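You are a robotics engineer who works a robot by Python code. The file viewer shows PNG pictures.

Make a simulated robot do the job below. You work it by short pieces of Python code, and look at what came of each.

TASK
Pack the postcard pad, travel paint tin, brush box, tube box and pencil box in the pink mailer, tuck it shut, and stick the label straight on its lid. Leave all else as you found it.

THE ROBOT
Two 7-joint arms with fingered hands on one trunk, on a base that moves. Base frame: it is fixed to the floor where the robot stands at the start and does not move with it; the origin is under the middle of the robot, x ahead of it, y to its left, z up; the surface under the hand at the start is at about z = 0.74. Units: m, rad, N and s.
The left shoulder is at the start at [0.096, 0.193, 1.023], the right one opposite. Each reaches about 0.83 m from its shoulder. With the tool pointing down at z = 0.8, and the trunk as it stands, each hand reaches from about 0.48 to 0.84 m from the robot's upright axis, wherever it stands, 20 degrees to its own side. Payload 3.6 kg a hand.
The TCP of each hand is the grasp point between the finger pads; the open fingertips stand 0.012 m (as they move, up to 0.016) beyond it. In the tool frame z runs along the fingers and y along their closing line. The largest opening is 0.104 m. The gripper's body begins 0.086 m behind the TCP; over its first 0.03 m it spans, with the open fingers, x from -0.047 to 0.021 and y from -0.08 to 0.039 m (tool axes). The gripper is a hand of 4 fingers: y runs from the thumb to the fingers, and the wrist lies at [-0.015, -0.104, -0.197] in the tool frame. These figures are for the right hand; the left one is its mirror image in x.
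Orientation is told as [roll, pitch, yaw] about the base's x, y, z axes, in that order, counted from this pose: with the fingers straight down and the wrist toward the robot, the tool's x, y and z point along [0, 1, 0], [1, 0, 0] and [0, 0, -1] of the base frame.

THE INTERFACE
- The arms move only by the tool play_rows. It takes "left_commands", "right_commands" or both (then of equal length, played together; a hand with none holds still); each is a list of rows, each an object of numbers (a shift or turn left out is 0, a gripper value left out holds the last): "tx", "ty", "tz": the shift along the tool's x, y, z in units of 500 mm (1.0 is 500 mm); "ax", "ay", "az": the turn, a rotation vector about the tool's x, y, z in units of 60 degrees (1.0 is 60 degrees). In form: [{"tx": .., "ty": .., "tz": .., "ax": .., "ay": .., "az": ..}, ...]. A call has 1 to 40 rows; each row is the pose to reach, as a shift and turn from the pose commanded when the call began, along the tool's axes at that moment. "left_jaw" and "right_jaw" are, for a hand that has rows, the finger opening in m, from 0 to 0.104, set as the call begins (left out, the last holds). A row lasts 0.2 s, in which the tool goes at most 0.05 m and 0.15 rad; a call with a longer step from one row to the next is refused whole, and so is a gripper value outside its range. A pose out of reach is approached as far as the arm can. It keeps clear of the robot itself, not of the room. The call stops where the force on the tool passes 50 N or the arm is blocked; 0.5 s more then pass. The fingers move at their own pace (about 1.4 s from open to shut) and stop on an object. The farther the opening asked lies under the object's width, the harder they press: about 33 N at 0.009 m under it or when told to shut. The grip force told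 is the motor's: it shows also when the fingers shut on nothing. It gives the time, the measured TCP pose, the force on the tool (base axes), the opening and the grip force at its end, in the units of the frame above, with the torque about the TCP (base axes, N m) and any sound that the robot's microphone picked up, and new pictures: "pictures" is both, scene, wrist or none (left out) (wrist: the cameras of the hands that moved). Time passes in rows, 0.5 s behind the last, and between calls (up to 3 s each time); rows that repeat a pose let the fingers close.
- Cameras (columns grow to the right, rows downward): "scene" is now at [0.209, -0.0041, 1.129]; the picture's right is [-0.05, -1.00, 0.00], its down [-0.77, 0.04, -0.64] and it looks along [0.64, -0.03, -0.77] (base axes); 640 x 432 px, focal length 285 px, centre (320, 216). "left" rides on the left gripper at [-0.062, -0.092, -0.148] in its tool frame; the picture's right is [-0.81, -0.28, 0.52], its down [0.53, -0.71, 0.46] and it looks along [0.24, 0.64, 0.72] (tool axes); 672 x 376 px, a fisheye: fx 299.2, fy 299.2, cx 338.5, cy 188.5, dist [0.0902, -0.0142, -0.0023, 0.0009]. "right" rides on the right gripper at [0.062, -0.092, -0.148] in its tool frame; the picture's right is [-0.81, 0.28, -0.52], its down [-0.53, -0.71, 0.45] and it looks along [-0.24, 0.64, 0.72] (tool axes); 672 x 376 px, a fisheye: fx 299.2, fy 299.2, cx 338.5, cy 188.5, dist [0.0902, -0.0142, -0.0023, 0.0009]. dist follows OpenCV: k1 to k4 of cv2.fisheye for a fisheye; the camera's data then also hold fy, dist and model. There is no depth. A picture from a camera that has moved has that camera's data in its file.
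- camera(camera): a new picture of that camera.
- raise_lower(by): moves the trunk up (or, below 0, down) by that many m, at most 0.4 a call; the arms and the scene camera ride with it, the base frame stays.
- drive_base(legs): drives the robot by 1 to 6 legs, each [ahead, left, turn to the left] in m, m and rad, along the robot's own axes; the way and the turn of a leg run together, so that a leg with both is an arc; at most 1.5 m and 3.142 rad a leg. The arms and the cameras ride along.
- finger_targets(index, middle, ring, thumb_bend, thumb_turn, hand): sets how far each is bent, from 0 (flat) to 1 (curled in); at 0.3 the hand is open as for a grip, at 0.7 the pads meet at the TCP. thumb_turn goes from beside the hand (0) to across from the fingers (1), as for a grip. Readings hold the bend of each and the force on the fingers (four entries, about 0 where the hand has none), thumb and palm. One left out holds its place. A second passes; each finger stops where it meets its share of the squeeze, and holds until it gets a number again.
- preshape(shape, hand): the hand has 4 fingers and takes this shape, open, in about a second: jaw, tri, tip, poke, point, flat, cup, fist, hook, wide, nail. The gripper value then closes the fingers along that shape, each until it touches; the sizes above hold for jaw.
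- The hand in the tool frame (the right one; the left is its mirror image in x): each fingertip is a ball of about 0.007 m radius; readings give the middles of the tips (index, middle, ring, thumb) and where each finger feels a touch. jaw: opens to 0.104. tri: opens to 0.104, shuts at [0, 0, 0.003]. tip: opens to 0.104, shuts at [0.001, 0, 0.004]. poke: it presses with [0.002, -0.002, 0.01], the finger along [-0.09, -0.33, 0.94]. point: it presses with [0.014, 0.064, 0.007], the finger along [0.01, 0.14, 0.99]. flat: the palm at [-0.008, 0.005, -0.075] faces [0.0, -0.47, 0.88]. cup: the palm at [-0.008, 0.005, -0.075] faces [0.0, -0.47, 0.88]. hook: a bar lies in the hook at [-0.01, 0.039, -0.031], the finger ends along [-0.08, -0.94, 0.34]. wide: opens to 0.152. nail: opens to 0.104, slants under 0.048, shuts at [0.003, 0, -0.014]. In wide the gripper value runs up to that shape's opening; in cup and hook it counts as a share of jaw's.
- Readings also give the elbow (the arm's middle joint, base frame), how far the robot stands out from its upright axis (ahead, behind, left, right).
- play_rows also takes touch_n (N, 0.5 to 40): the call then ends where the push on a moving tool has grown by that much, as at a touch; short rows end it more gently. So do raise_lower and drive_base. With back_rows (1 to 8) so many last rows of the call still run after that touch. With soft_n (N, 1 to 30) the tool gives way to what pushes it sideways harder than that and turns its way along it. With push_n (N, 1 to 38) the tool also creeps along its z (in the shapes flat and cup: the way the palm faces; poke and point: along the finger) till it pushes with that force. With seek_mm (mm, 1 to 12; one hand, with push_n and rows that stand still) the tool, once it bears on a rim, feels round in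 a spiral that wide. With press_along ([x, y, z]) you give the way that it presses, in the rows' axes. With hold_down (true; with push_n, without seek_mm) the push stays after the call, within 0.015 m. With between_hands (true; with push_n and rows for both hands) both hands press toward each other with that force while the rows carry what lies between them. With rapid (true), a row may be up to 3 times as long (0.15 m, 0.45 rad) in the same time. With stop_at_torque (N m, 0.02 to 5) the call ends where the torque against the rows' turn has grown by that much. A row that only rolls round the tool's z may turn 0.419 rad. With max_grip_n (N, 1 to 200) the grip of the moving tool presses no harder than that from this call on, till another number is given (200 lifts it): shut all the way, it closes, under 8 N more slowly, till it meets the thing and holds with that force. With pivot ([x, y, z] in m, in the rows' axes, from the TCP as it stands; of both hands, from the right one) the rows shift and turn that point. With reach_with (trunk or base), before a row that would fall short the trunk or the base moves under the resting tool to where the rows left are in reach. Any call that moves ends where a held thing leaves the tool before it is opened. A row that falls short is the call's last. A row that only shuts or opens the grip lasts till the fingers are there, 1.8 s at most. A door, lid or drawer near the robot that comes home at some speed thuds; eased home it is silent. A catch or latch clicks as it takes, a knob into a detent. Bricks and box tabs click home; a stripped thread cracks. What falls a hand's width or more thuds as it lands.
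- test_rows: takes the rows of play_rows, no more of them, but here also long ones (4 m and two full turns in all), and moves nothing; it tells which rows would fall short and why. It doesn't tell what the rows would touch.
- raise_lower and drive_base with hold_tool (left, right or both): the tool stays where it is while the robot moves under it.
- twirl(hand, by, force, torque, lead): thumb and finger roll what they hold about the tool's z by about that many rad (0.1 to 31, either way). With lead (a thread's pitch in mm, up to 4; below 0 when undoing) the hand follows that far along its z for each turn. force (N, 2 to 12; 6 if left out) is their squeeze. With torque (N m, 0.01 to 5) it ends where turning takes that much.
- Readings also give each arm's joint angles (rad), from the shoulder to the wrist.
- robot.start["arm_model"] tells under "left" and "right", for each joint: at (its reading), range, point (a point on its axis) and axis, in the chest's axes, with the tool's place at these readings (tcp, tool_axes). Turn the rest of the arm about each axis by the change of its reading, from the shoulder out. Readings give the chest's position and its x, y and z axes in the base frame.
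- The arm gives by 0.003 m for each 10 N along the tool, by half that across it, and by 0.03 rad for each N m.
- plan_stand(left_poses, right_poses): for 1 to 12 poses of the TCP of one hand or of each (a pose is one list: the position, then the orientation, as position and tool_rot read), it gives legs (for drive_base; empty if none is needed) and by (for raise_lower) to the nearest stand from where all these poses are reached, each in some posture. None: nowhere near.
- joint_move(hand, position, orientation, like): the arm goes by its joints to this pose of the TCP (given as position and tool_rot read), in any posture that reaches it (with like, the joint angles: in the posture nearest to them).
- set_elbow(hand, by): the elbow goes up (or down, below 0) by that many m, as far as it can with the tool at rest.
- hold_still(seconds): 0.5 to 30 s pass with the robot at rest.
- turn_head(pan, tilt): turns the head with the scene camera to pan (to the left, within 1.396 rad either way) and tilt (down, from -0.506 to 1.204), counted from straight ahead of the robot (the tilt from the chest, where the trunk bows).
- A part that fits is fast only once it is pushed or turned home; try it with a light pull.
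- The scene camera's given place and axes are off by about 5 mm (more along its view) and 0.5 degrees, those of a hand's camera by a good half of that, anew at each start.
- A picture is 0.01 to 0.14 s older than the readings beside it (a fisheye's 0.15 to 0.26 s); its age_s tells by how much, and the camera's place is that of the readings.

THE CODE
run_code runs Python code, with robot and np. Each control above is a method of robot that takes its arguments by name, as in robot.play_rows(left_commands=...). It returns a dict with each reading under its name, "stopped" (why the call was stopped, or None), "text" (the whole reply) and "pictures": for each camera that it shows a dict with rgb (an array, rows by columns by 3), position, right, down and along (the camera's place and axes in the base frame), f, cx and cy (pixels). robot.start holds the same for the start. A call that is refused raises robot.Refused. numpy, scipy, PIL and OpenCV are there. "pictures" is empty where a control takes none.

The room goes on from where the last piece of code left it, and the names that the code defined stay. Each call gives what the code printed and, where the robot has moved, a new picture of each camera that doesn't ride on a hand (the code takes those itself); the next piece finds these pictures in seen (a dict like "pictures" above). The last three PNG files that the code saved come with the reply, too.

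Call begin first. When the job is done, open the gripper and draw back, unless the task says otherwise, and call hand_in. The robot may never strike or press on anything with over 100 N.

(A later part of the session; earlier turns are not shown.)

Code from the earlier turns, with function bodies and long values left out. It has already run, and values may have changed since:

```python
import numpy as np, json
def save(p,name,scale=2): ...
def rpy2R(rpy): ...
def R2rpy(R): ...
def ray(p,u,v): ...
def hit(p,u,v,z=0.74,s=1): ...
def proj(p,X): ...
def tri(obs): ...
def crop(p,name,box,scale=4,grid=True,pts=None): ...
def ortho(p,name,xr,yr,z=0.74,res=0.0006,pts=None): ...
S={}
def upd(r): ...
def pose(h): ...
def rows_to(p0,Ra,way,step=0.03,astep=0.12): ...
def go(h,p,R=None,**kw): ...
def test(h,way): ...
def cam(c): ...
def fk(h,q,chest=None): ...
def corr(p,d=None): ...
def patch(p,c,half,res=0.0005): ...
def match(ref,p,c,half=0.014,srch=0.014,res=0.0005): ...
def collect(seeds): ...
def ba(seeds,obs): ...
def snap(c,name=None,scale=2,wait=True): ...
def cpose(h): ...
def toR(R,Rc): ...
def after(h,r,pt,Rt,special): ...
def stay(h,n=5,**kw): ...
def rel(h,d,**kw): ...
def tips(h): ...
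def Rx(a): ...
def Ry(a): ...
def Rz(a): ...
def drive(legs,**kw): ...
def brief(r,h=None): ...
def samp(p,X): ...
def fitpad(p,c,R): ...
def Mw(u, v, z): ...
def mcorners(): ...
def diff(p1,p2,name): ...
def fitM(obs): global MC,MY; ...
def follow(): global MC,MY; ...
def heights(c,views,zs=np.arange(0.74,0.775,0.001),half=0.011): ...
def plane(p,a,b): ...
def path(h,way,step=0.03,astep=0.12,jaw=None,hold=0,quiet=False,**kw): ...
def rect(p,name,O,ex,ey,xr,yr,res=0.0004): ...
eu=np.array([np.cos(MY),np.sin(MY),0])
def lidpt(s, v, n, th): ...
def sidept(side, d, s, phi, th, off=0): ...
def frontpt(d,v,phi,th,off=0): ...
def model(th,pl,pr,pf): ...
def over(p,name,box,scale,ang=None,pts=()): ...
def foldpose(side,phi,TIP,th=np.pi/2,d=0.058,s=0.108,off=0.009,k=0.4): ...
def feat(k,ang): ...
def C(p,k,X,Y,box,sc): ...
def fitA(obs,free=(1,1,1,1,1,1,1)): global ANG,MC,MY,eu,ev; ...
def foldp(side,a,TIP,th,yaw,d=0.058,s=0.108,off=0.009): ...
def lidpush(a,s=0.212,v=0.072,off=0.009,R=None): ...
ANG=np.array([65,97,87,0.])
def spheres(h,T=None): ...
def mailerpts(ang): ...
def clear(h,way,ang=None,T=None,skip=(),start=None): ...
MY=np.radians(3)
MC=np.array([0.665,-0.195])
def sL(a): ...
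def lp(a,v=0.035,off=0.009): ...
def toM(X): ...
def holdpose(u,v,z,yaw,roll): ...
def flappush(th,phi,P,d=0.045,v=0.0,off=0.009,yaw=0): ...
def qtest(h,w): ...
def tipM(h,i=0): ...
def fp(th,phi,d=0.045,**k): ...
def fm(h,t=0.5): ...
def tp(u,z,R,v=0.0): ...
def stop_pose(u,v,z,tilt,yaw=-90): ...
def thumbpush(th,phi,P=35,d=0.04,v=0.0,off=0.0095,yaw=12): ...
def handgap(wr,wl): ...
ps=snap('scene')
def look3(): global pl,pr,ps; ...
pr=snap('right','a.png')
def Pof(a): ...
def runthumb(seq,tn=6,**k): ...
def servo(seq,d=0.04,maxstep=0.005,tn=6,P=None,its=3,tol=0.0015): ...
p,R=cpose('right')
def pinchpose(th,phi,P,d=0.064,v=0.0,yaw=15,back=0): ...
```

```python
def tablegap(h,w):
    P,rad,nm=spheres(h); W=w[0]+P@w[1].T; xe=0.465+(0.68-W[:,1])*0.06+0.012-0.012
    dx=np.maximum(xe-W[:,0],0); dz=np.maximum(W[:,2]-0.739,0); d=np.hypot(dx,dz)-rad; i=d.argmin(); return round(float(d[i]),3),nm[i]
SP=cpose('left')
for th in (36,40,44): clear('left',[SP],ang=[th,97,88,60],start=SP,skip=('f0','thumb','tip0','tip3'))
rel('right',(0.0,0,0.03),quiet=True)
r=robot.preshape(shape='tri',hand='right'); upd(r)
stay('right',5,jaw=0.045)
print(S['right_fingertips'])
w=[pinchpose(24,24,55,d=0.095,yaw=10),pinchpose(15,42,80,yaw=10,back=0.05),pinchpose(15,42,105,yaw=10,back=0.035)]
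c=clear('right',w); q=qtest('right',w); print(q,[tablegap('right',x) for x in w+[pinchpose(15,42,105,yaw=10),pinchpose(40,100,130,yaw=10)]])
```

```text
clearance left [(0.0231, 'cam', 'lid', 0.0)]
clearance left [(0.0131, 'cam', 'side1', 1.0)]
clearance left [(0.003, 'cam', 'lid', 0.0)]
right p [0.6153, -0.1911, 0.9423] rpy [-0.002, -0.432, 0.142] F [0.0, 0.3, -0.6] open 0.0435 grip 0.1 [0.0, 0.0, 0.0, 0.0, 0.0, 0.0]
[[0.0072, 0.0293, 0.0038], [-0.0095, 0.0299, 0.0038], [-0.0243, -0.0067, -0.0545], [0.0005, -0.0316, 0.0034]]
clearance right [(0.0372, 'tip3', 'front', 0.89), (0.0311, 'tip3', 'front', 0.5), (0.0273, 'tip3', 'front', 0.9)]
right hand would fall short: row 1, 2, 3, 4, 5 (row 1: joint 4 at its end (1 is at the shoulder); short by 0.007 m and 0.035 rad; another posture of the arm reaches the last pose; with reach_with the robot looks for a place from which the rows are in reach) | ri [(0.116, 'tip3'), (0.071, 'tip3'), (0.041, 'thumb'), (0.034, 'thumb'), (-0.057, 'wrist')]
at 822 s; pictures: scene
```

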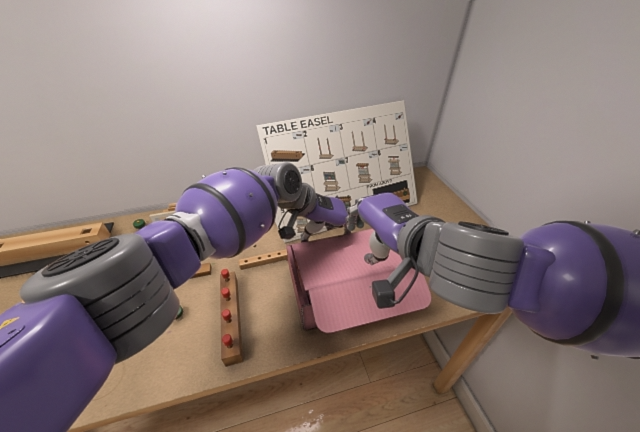

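```python
p,R=cpose('right'); print(toM(p))
def Rp(P,yaw=10): return rpy2R((0,0,MY+np.radians(yaw)))@Rx(np.radians(-P))
for yw in (10,20,30):
    w=[(Mw(-0.075,0,0.925),Rp(42,yw)),(Mw(-0.12,0,0.89),Rp(62,yw)),(Mw(-0.175,0,0.85),Rp(82,yw)),(Mw(-0.195,0,0.825),Rp(100,10))]
    q=qtest('right',w); print(yw,q)
    if q=='ok': break
c=clear('right',w); print([tablegap('right',x) for x in w])
if q=='ok' and c>0.005:
    path('right',w,step=0.02,astep=0.1,hold=1); print(S['right_elbow'],S['right_joint angles'],S['stands out'])
    look3(); save(pr,'a.png',1.7)
```

```text
[-0.056   0.0049  0.9429]
10 ok
clearance right [(0.0345, 'tip3', 'front', 1.0), (0.0144, 'tip3', 'front', 1.0), (0.007, 'tip3', 'front', 0.45), (0.0284, 'tip3', 'front', 0.0)]
[(0.154, 'tip3'), (0.114, 'tip3'), (0.074, 'tip3'), (0.056, 'tip3')]
right p [0.4751, -0.2041, 0.8251] rpy [-3.138, -1.388, -2.91] F [-0.5, -0.6, -0.4] open 0.0434 grip 0.1 [0.0, 0.0, 0.0, 0.0, 0.1, 0.0]
[0.2095, -0.4172, 0.9098] [0.525, 0.728, -1.241, 1.449, -2.258, -1.772, 2.576] [0.67, 0.26, 0.26, 0.454]
at 829 s; pictures: scene, c.png, b.png, a.png
```

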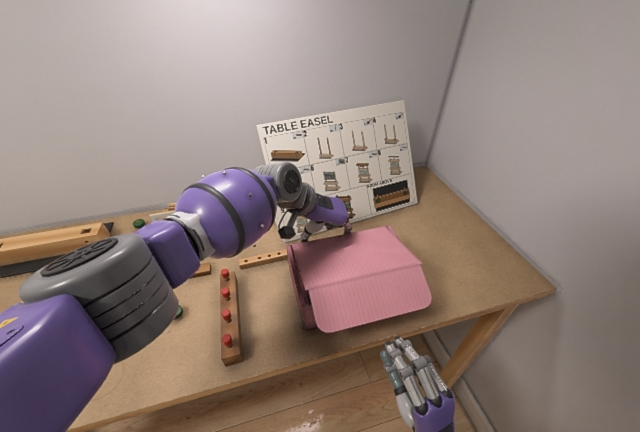

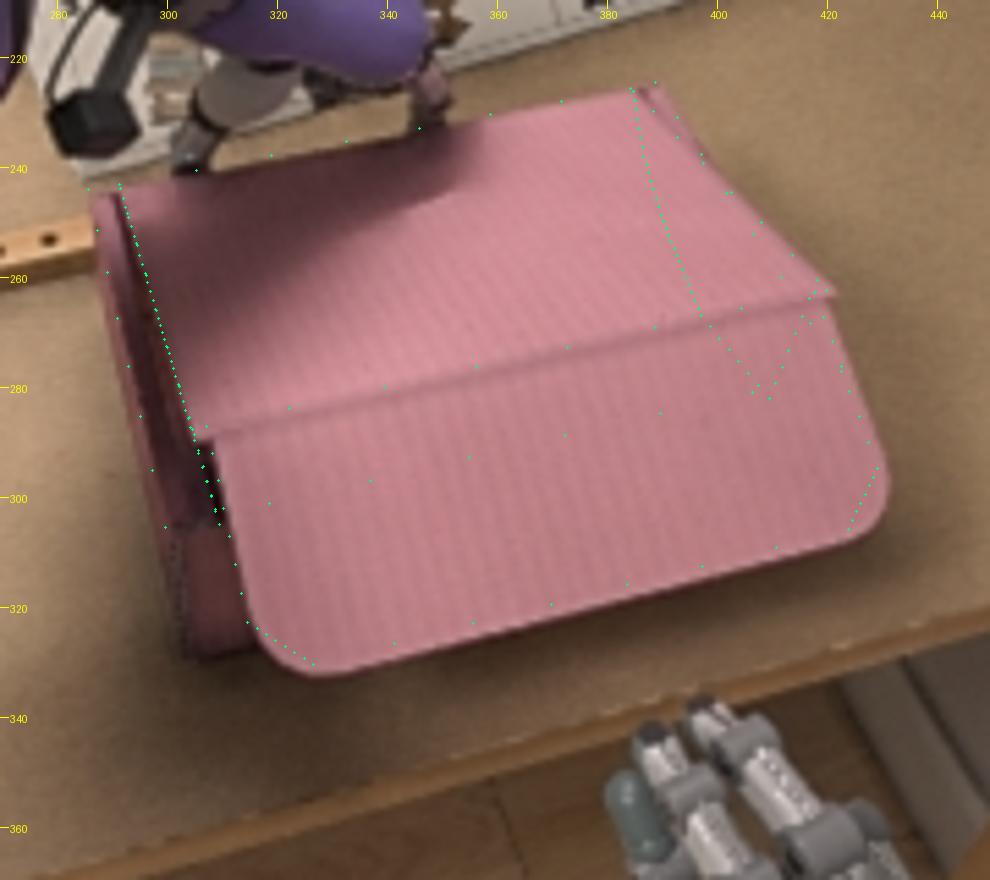

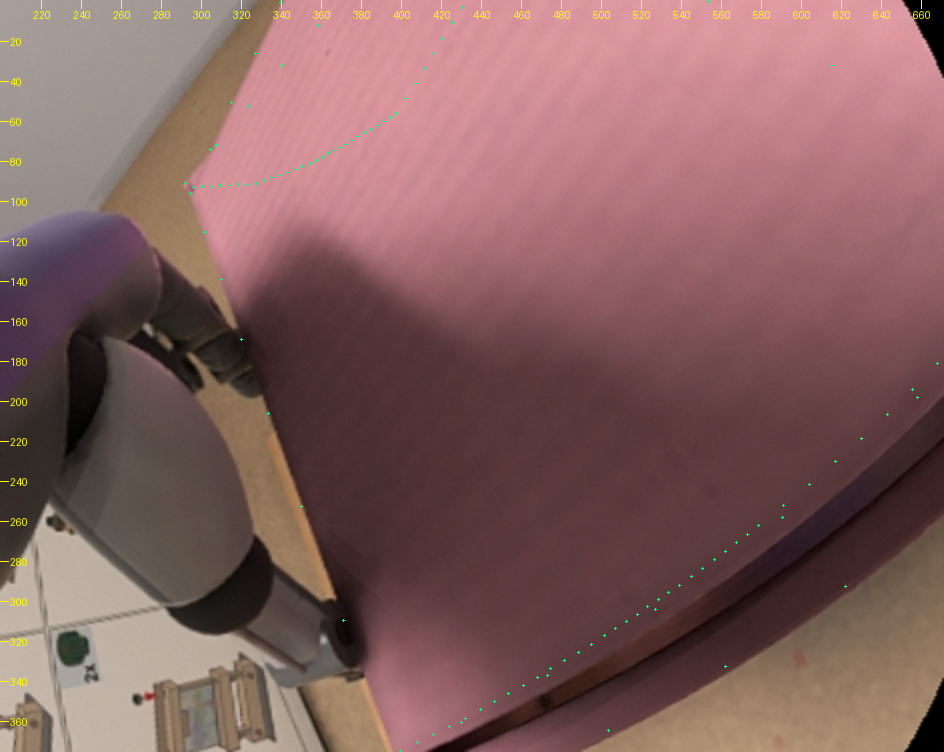

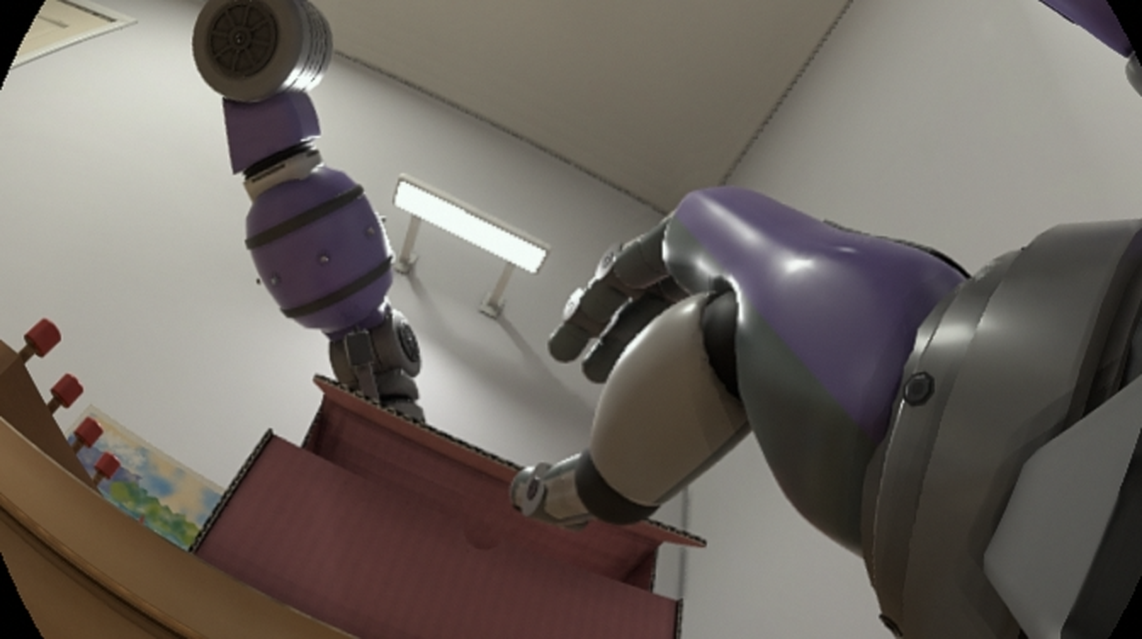

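```python
print(S['left_fingertips'],S['left_bend'])
rel('left',0.006*eu,step=0.003,quiet=True)
r=robot.preshape(shape='tip',hand='left'); upd(r); print(S['left_fingertips'],S['left_bend'])
w=[stop_pose(0.092,0.033,0.811,12),stop_pose(0.08,0.033,0.811,7),stop_pose(0.060,0.033,0.811,6)]
q=qtest('left',w); print(q); assert q=='ok'
path('left',w,step=0.003,hold=1)
print(S['left_fingertips'],S['left_bend'],S['left_finger forces'])
MC=MC-0.03*eu[:2]
look3(); over(pr,'a.png',(80,160,480,376),2.7,ANG)
```

```text
[[-0.0011, 0.0459, 0.005], [0.0096, -0.005, -0.047], [0.0249, -0.0071, -0.055], [-0.0034, -0.0551, 0.0004]] [0.38, 0.93, 0.95, 0.38, 0.98]
[[0.0, 0.0594, 0.002], [0.0096, -0.005, -0.047], [0.0249, -0.0071, -0.055], [-0.0004, -0.0587, 0.0017]] [0.3, 0.93, 0.95, 0.33, 0.97]
ok
left p [0.7295, -0.1577, 0.8095] rpy [0.108, 0.0, -1.507] F [1.9, -0.9, 0.1] open 0.0959 grip 0.1 [1.2, 0.0, 0.0, 0.0, 0.0, 0.1]
[[0.0006, 0.0509, 0.0036], [0.0096, -0.005, -0.047], [0.0249, -0.0071, -0.055], [-0.0004, -0.0587, 0.0017]] [0.36, 0.93, 0.95, 0.3, 0.97] [1.2, 0.0, 0.0, 0.0, 0.0, 0.1]
at 838 s; pictures: scene, c.png, b.png, a.png
```

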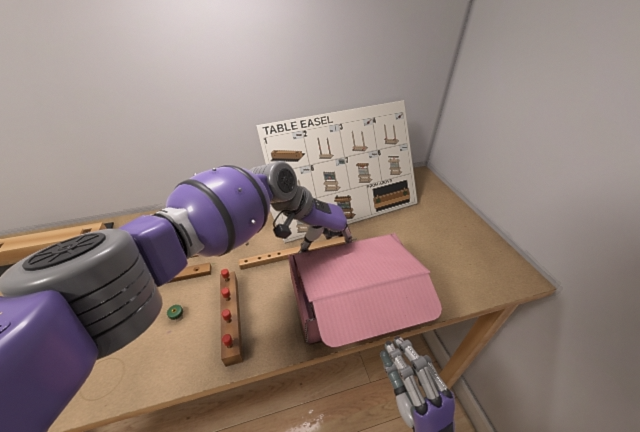

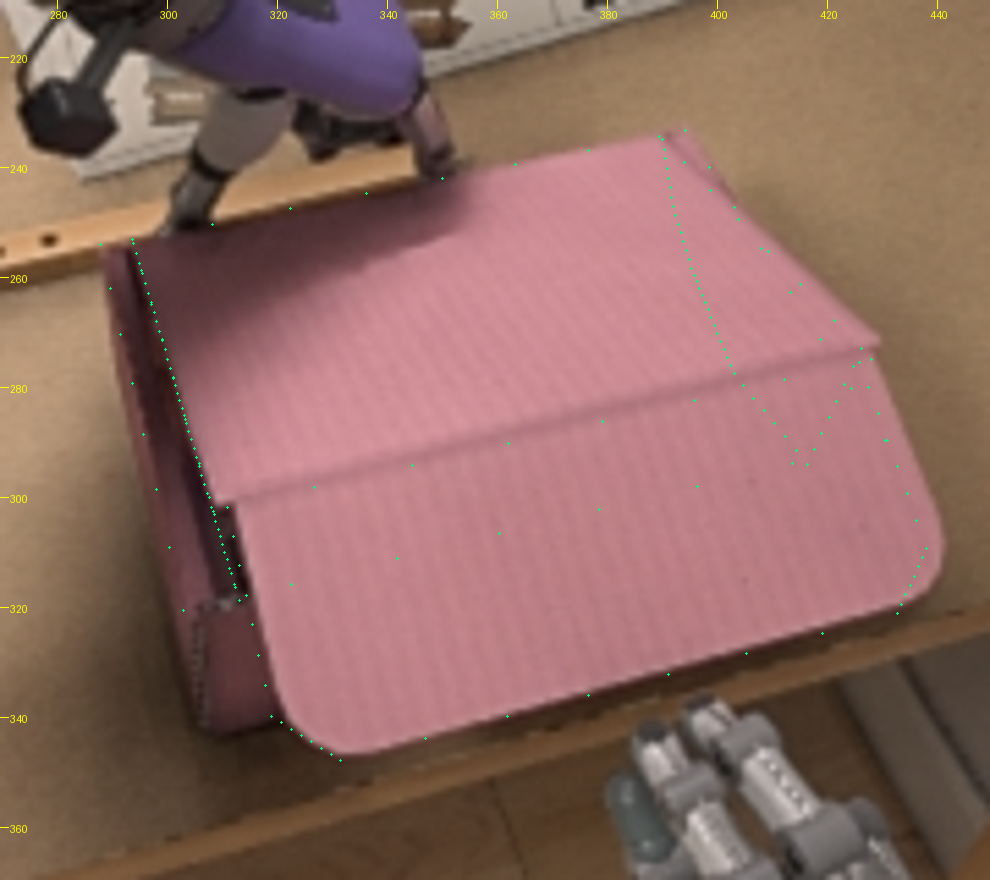

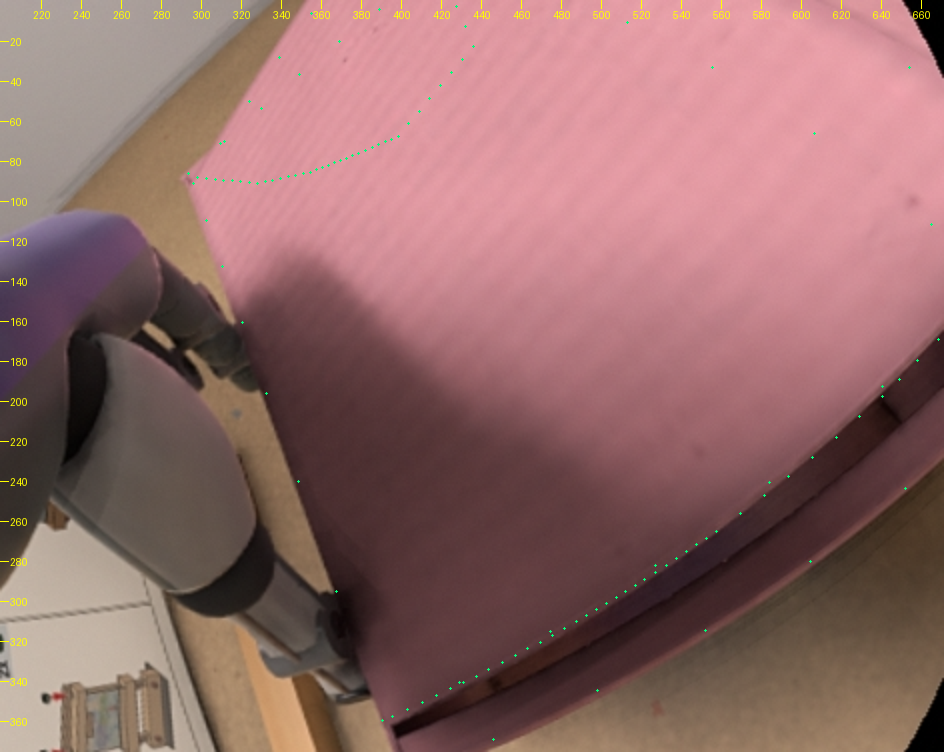

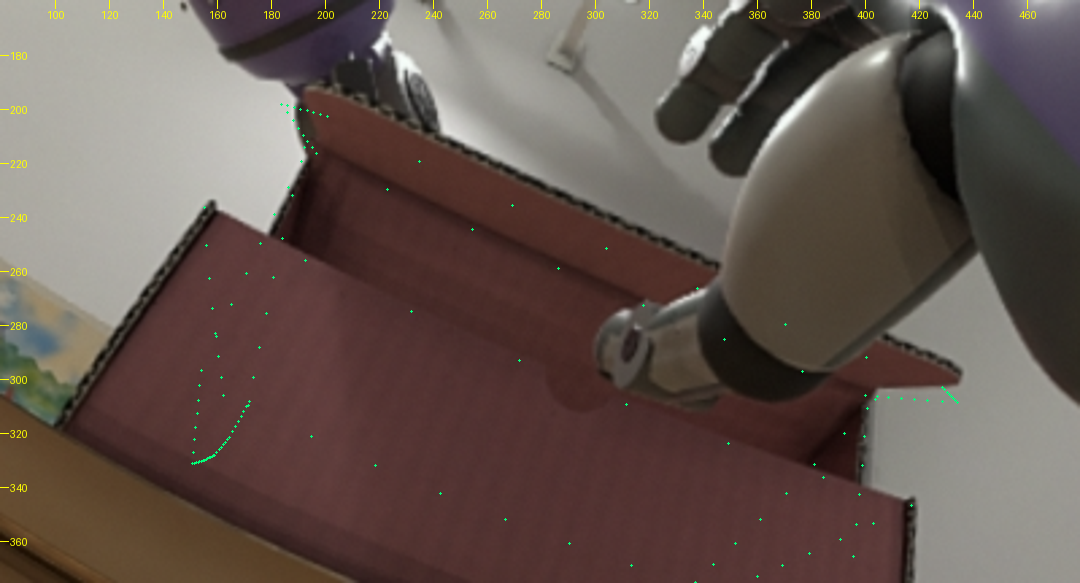

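```python
bs=(270,210); br=(80,160)
obs=[C(ps,'BLt',101,246,bs,5.5),C(ps,'BRt',690,131,bs,5.5),C(ps,'FLt',192,610,bs,5.5),C(ps,'FLb',208,735,bs,5.5),C(ps,'Llid',216,502,bs,5.5),C(ps,'Rlid',881,343,bs,5.5),C(ps,'Lfr',290,722,bs,5.5),C(ps,'Rfr',940,578,bs,5.5),
C(pr,'FLt',212,201,br,2.7),C(pr,'FRt',915,499,br,2.7),C(pr,'Lfr',303,92,br,2.7),C(pr,'Rfr',962,375,br,2.7),C(pr,'Llid',307,157,br,2.7)]
fitA(obs,free=(1,1,1,1,0,0,1))
SP=cpose('left')
for th in (44,48,52): clear('left',[SP],ang=[th,97,88,60],start=SP,skip=('f0','thumb','tip0','tip3'))
th0,ph0=ANG[0],ANG[3]
w=[pinchpose(th0,ph0,105,yaw=8,back=0.025),pinchpose(th0,ph0,105,yaw=8)]
clear('right',w)
w2=[pinchpose(45,ph0+3,92,yaw=8),pinchpose(45,70,105,yaw=8),pinchpose(45,100,114,yaw=8)]
print(qtest('right',w+w2),[tablegap('right',x) for x in w+w2])
```

```text
mailer [ 0.6423 -0.1965] 2.5 lid,L,R,F [16.2 97.2 88.  40.3] res [ 0.9 -1.1  0.3 -0.1 -1.3 -1.  -2.2 -1.7 -0.4 -0.8 -0.9  1.8  1.4  2.8 -1.5  0.3 -2.1  4.1 -0.2  2.3  0.6 -1.   1.4  1.4  1.4 -3.6]
clearance left [(0.0234, 'f1', 'lid', 1.0)]
clearance left [(0.0178, 'cam', 'side1', 1.0)]
clearance left [(0.0088, 'cam', 'lid', 0.0)]
clearance right [(0.0219, 'tip1', 'front', 0.0), (0.0194, 'tip1', 'front', 1.0)]
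ok [(0.059, 'thumb'), (0.052, 'thumb'), (0.13, 'wrist'), (0.077, 'wrist'), (0.024, 'flange')]
at 840 s; pictures: scene
```

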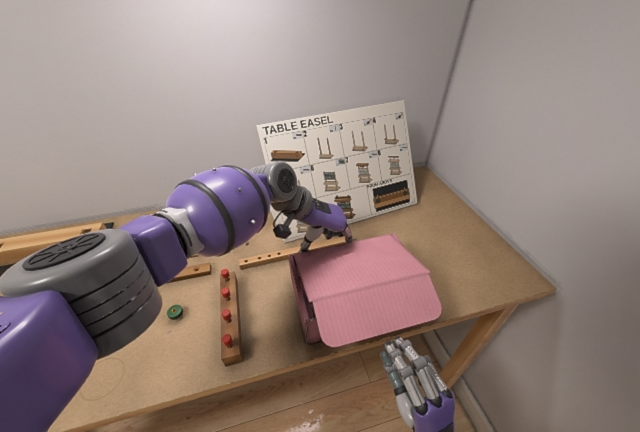

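```python
DP=0.062
w=[pinchpose(th0,ph0,105,d=DP,yaw=8,back=0.025),pinchpose(th0,ph0,108,d=DP,yaw=8)]
path('right',w,step=0.008,hold=1)
r=stay('right',8,jaw=0.0,max_grip_n=14)
print(S['right_fingertips'],S['right_touch'],[tipM('right',i) for i in (0,1,3)])
look3(); over(pr,'a.png',(80,100,480,376),2.7,ANG)
```

```text
right p [0.5124, -0.2035, 0.8403] rpy [3.128, -1.259, -2.949] F [-0.7, 0.0, 0.0] open 0.0434 grip 0.0 [0.0, 0.1, 0.0, 0.1, 0.1, 0.1]
right p [0.5122, -0.2033, 0.8404] rpy [3.128, -1.26, -2.949] F [0.3, 0.4, 1.0] open 0.0001 grip 14.0 [7.0, 6.7, 0.0, 0.0, 13.4, 0.0]
[[0.0084, 0.0074, 0.0036], [-0.0104, 0.0083, 0.0042], [-0.025, -0.0054, -0.066], [-0.0001, -0.0052, 0.0032]] [[0.009, 0.0017, 0.0032], [-0.0101, 0.0031, 0.0037], None, [-0.0003, 0.0001, 0.002]] [array([-0.1303,  0.0074,  0.8486]), array([-0.1274, -0.0112,  0.8495]), array([-0.1257, -0.0005,  0.8364])]
at 848 s; pictures: scene, c.png, b.png, a.png
```

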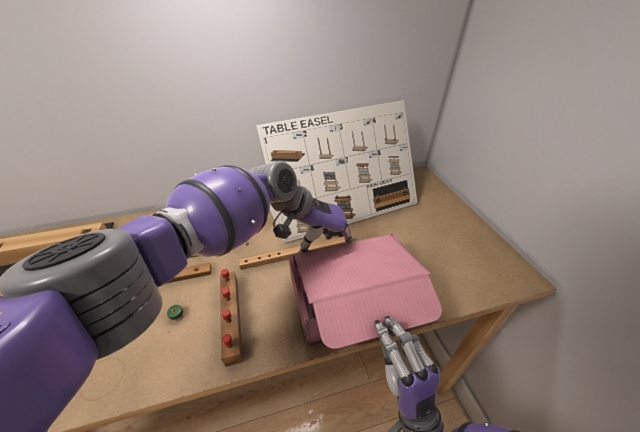

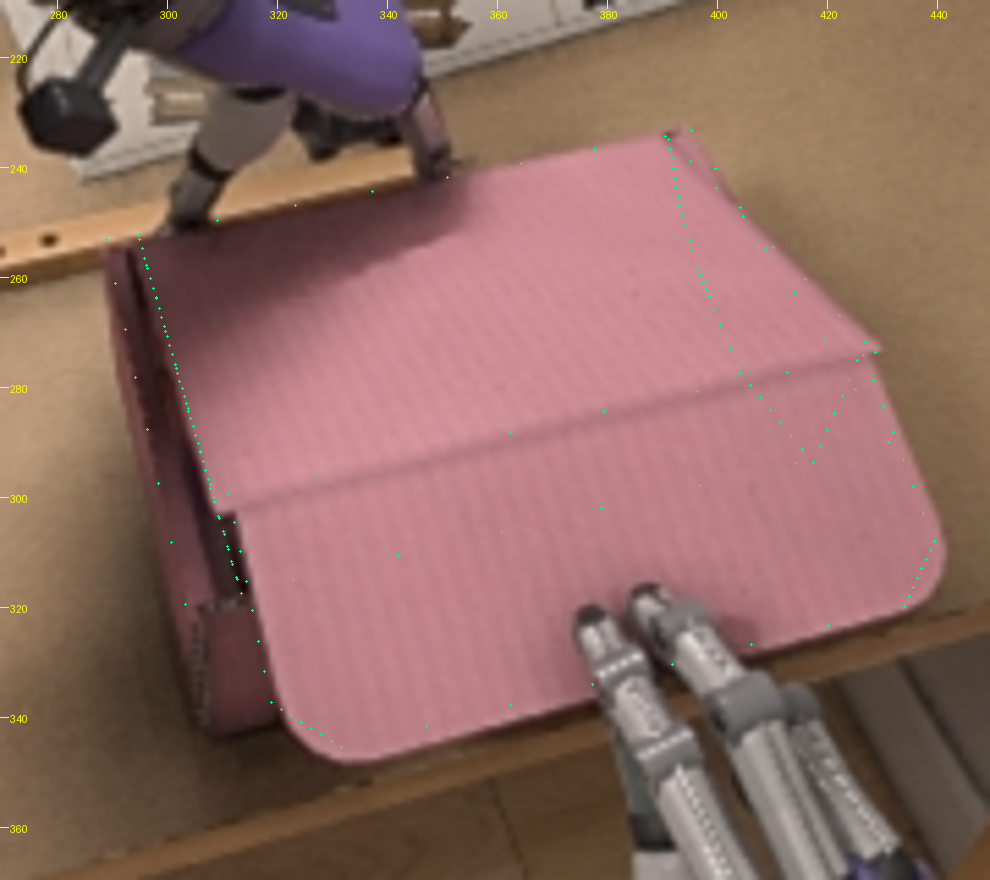

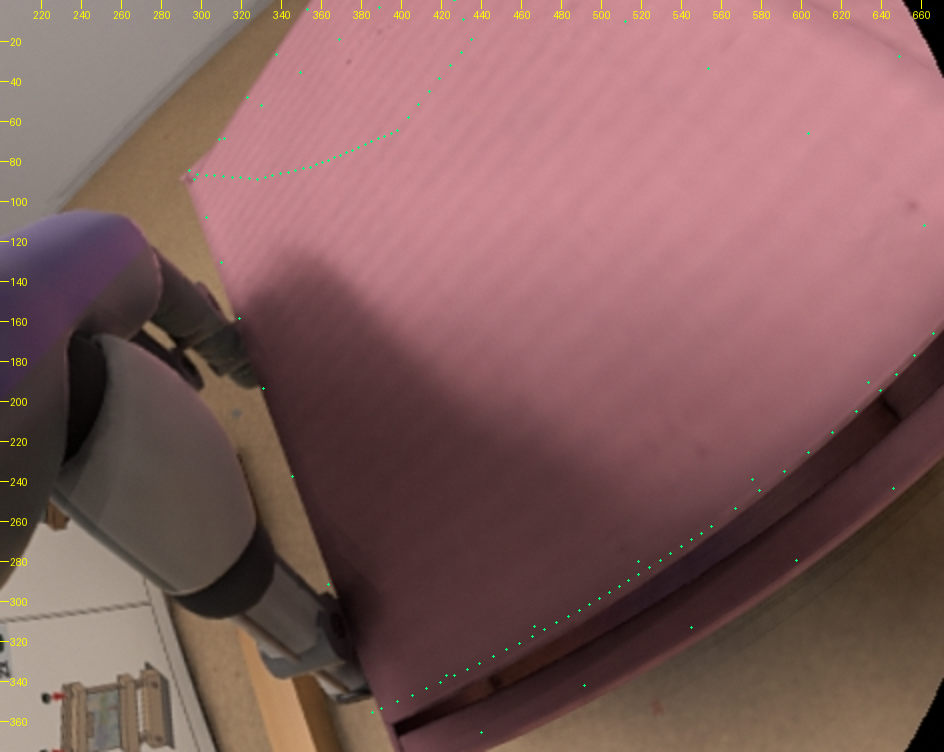

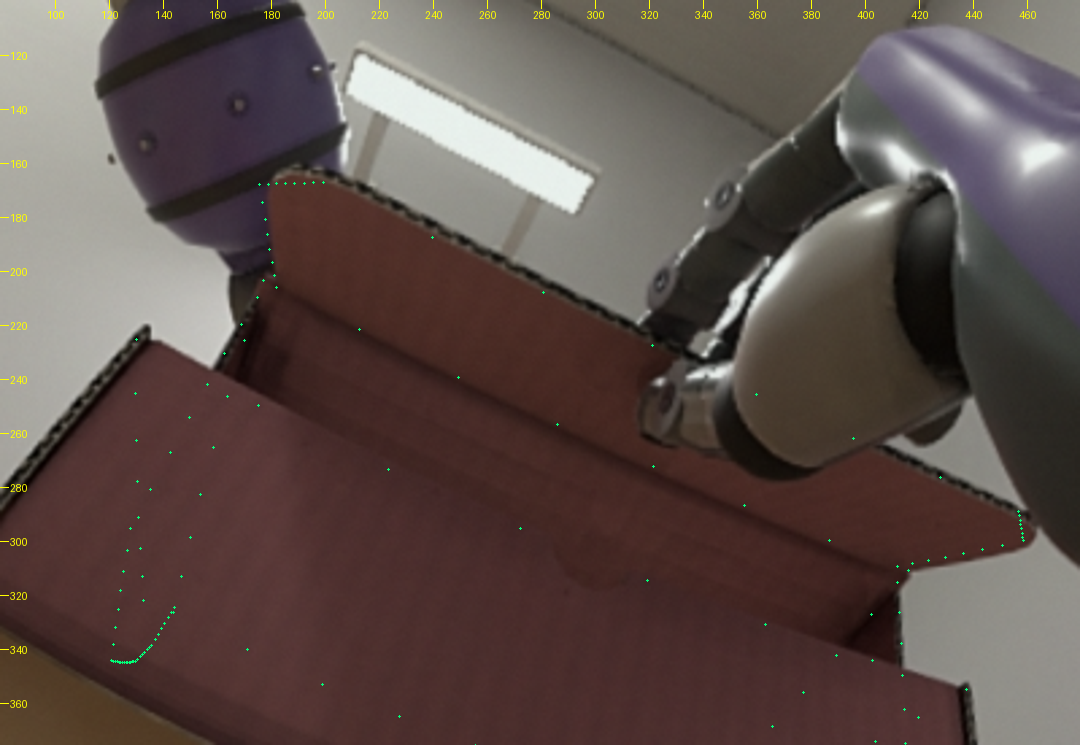

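```python
def runpinch(seq,tn=9):
    for th,ph,P in seq:
        r=path('right',[pinchpose(th,ph,P,d=DP,yaw=8)],step=0.005,hold=1,touch_n=tn,quiet=True)
        print((th,ph,P),'F',fm('right'),'ff',S['right_finger forces'],'mid',((tipM('right',0)+tipM('right',1))/4+tipM('right',3)/2).round(4),'tgt',toM(frontpt(DP,0,np.radians(ph),np.radians(th))),'L',S['left_finger forces'][0:5:4])
        if r['stopped'] or r['short']: break
    ANG[0]=th; ANG[3]=ph
runpinch([(24,45,108),(32,50,107),(40,56,106),(45,63,106),(46,76,110),(46,88,113)])
look3(); over(pr,'a.png',(80,100,480,376),2.7,ANG)
```

```text
(24, 45, 108) F [-2.3  1.2  0.3] ff [7.8, 6.2, 0.0, 0.1, 13.1, 0.1] mid [-0.1206 -0.0001  0.8664] tgt [-0.122   0.      0.8648] L [1.4, 0.1]
(32, 50, 107) F [-2.3  0.6  0.5] ff [8.2, 6.2, 0.0, 0.0, 13.3, 0.0] mid [-0.1137 -0.0012  0.8886] tgt [-0.1129  0.      0.887 ] L [1.8, 0.1]
(40, 56, 106) F [-3.3  0.1  1.2] ff [8.5, 6.3, 0.0, 0.0, 13.1, 0.0] mid [-0.1019  0.001   0.9076] tgt [-0.1008 -0.      0.9065] L [3.3, 0.3]
(45, 63, 106) F [-3.9  0.1  1.8] ff [8.8, 6.6, 0.1, 0.1, 13.1, 0.1] mid [-0.0931 -0.0014  0.916 ] tgt [-0.0911  0.      0.9144] L [3.7, 0.9]
(46, 76, 110) F [-4.7  1.3  1.9] ff [8.3, 7.8, 0.0, 0.0, 12.3, 0.0] mid [-0.0851  0.0008  0.9075] tgt [-0.0839  0.      0.9045] L [5.1, 0.7]
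(46, 88, 113) F [-5.2  1.3  1.6] ff [8.9, 8.3, 0.0, 0.0, 12.6, 0.1] mid [-0.0762  0.0006  0.8954] tgt [-0.0762 -0.      0.894 ] L [4.8, 0.7]
at 863 s; pictures: scene, c.png, b.png, a.png
```

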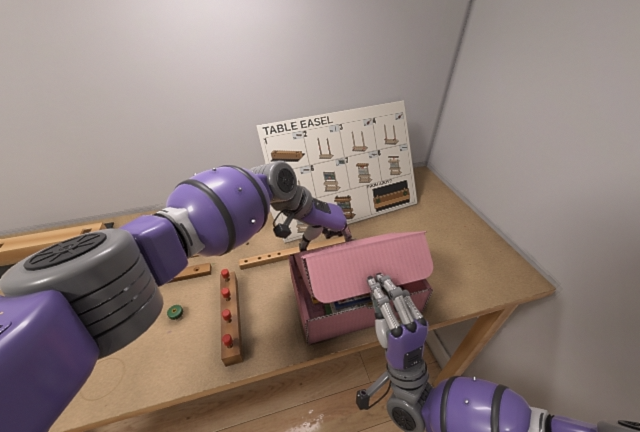

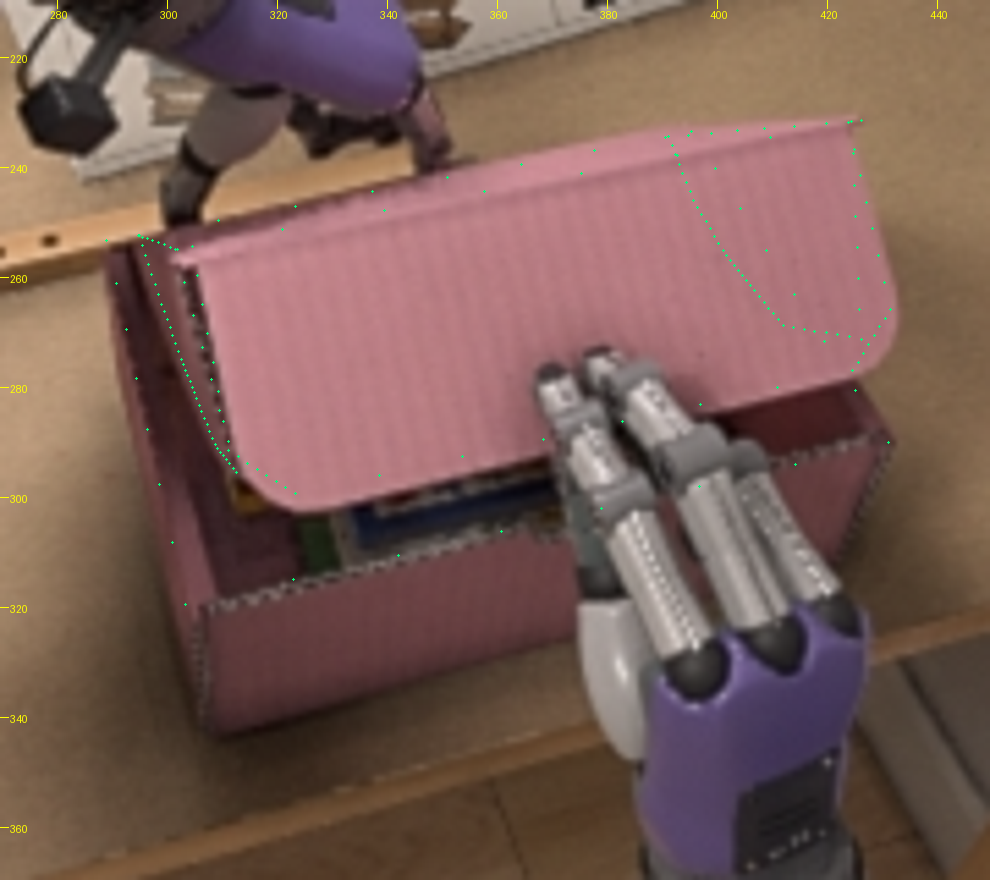

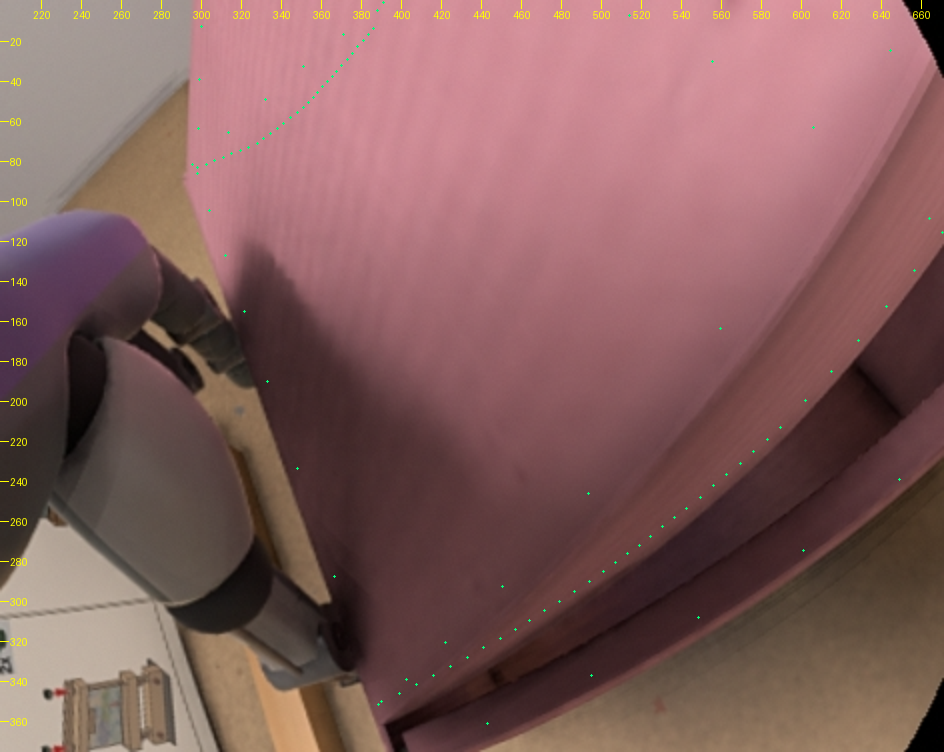

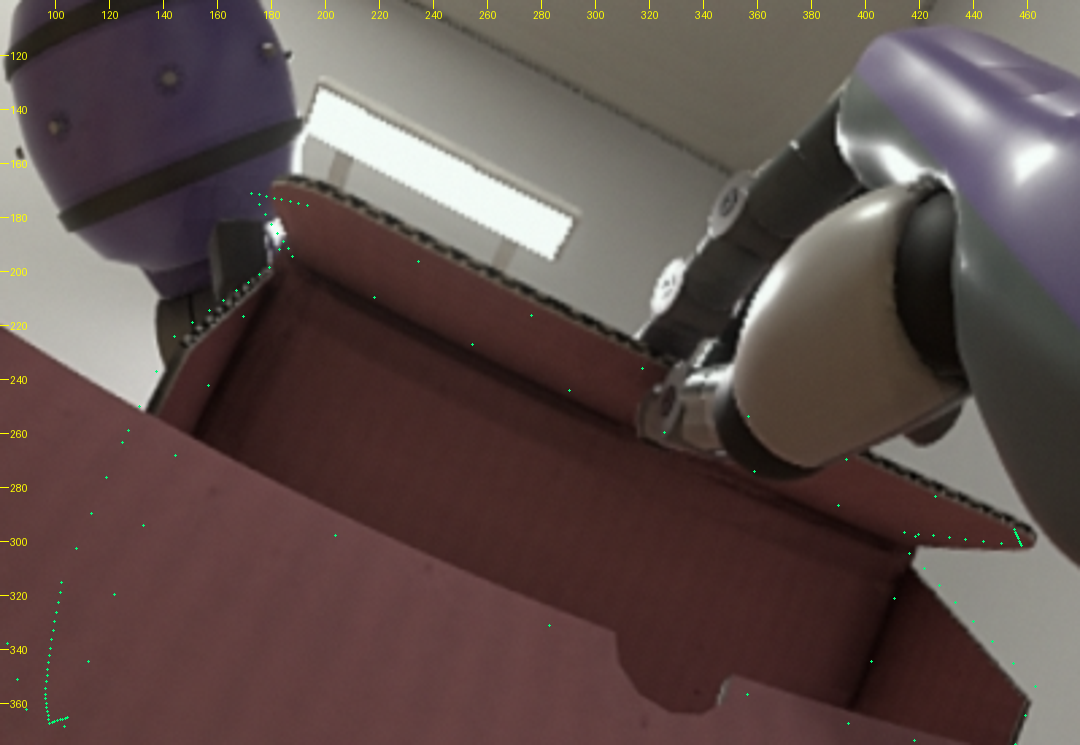

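```python
for th,ph,P in [(47,96,113),(48,104,112)]:
    w=pinchpose(th,ph,P,d=DP,yaw=8); clear('right',[w],ang=[80,97,88,0],start=w); print(tablegap('right',w),qtest('right',[w]))
runpinch([(47,96,113),(48,104,112)],tn=5)
look3(); over(pr,'a.png',(80,100,480,376),2.7,ANG)
```

```text
clearance right [(0.0192, 'thumb', 'wallFB', 1.0)]
(0.031, 'wrist') ok
clearance right [(0.0128, 'thumb', 'wallFB', 0.0)]
(0.025, 'flange') ok
(47, 96, 113) F [-5.4  0.1  3.2] ff [7.4, 11.9, 0.0, 0.1, 13.6, 0.1] mid [-0.0707 -0.0012  0.8926] tgt [-0.0689  0.      0.8906] L [4.7, 1.1]
(48, 104, 112) F [-8.  -0.1  5.9] ff [8.8, 17.3, 0.0, 0.0, 16.4, 0.0] mid [-0.0631 -0.0015  0.8928] tgt [-0.0609  0.      0.8878] L [7.2, 1.6]
at 869 s; pictures: scene, c.png, b.png, a.png
```

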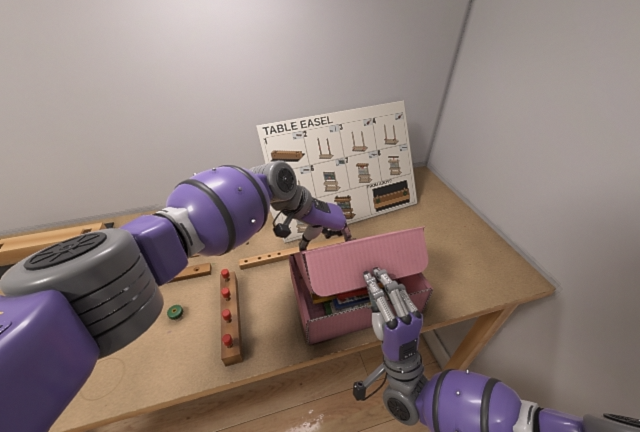

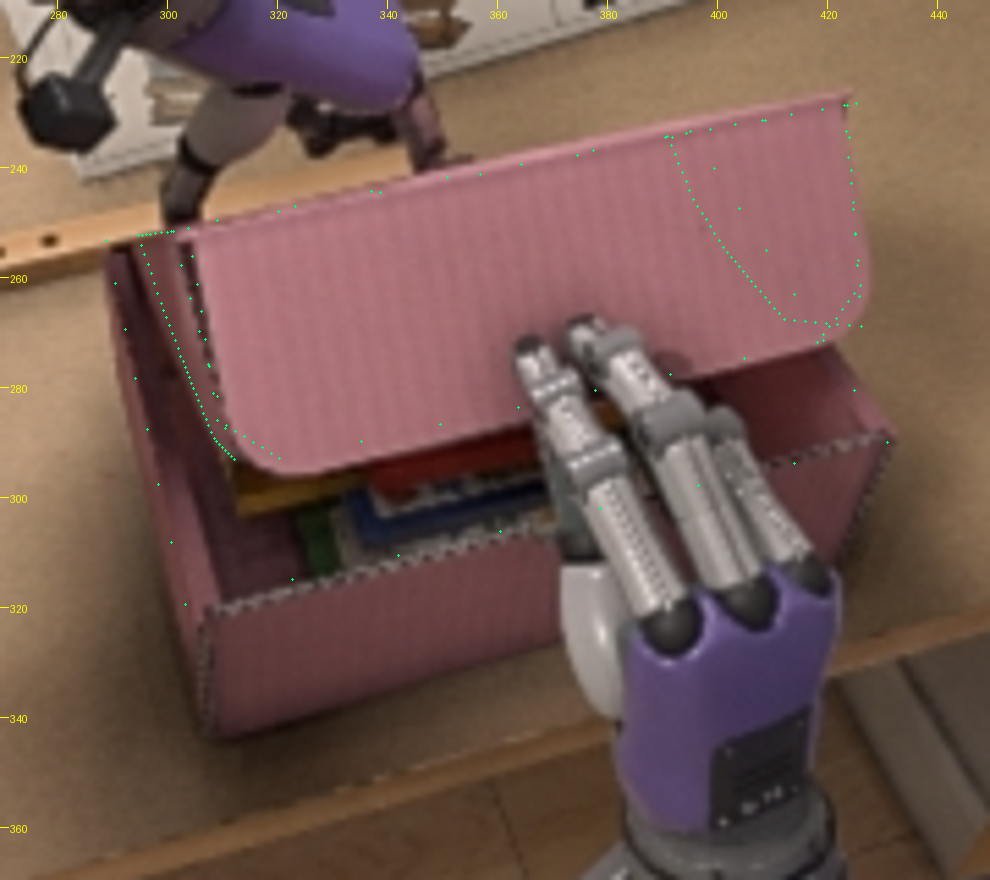

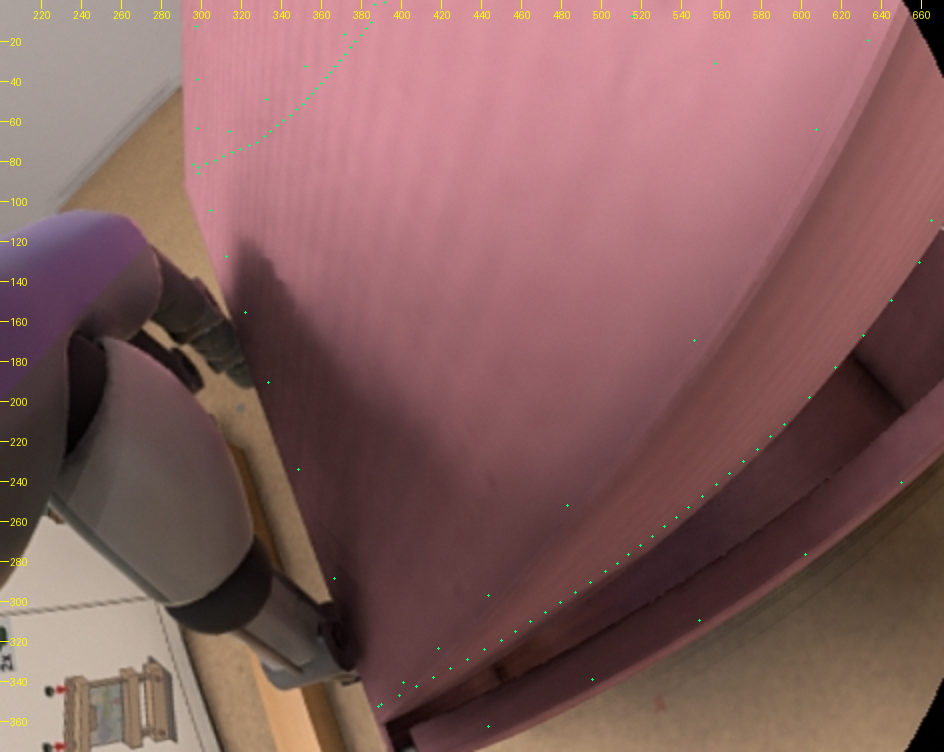

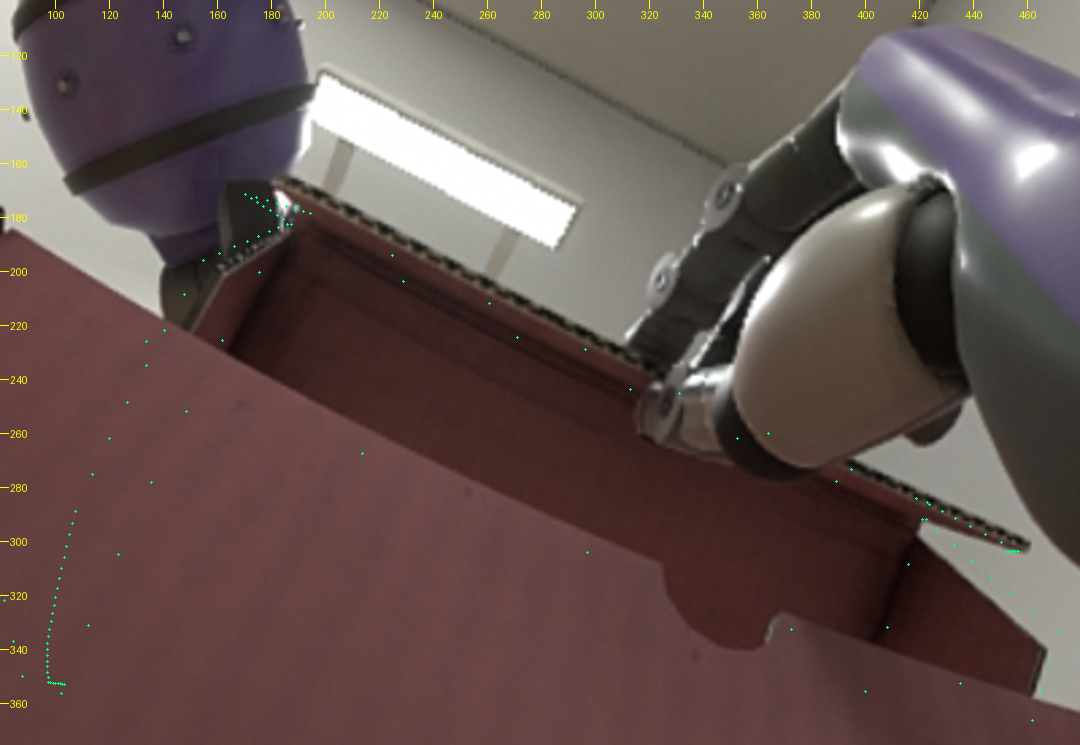

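```python
runpinch([(45,90,112),(41,78,110),(35,70,110)],tn=6)
stay('right',6,jaw=0.045)
p,R=cpose('right')
path('right',[(p-0.04*R[:,2],R)],step=0.008,hold=1)
look3(); over(pr,'a.png',(80,100,480,376),2.7,ANG)
```

```text
(45, 90, 112) F [-3.2  0.   2.3] ff [8.7, 7.9, 0.1, 0.0, 12.9, 0.1] mid [-0.0753 -0.0012  0.8926] tgt [-0.0759  0.      0.8898] L [4.8, 0.7]
(41, 78, 110) F [-2.  -0.7  0.4] ff [7.0, 5.7, 0.0, 0.0, 11.5, 0.0] mid [-0.088   0.0005  0.8887] tgt [-0.089  -0.      0.8884] L [2.3, 0.5]
(35, 70, 110) F [-0.4 -0.2 -0. ] ff [6.6, 5.1, 0.1, 0.0, 11.6, 0.0] mid [-0.1006 -0.0022  0.8783] tgt [-0.1003 -0.      0.8773] L [1.7, 0.3]
right p [0.5392, -0.2028, 0.8772] rpy [-3.14, -1.221, -2.963] F [-0.2, 0.1, -1.4] open 0.0422 grip 0.1 [0.1, 0.1, 0.1, 0.0, 0.1, 0.1]
right p [0.5025, -0.2077, 0.8617] rpy [-3.138, -1.222, -2.965] F [-0.6, 0.1, -0.4] open 0.0422 grip 0.1 [0.1, 0.0, 0.0, 0.0, 0.0, 0.1]
at 883 s; pictures: scene, c.png, b.png, a.png
```

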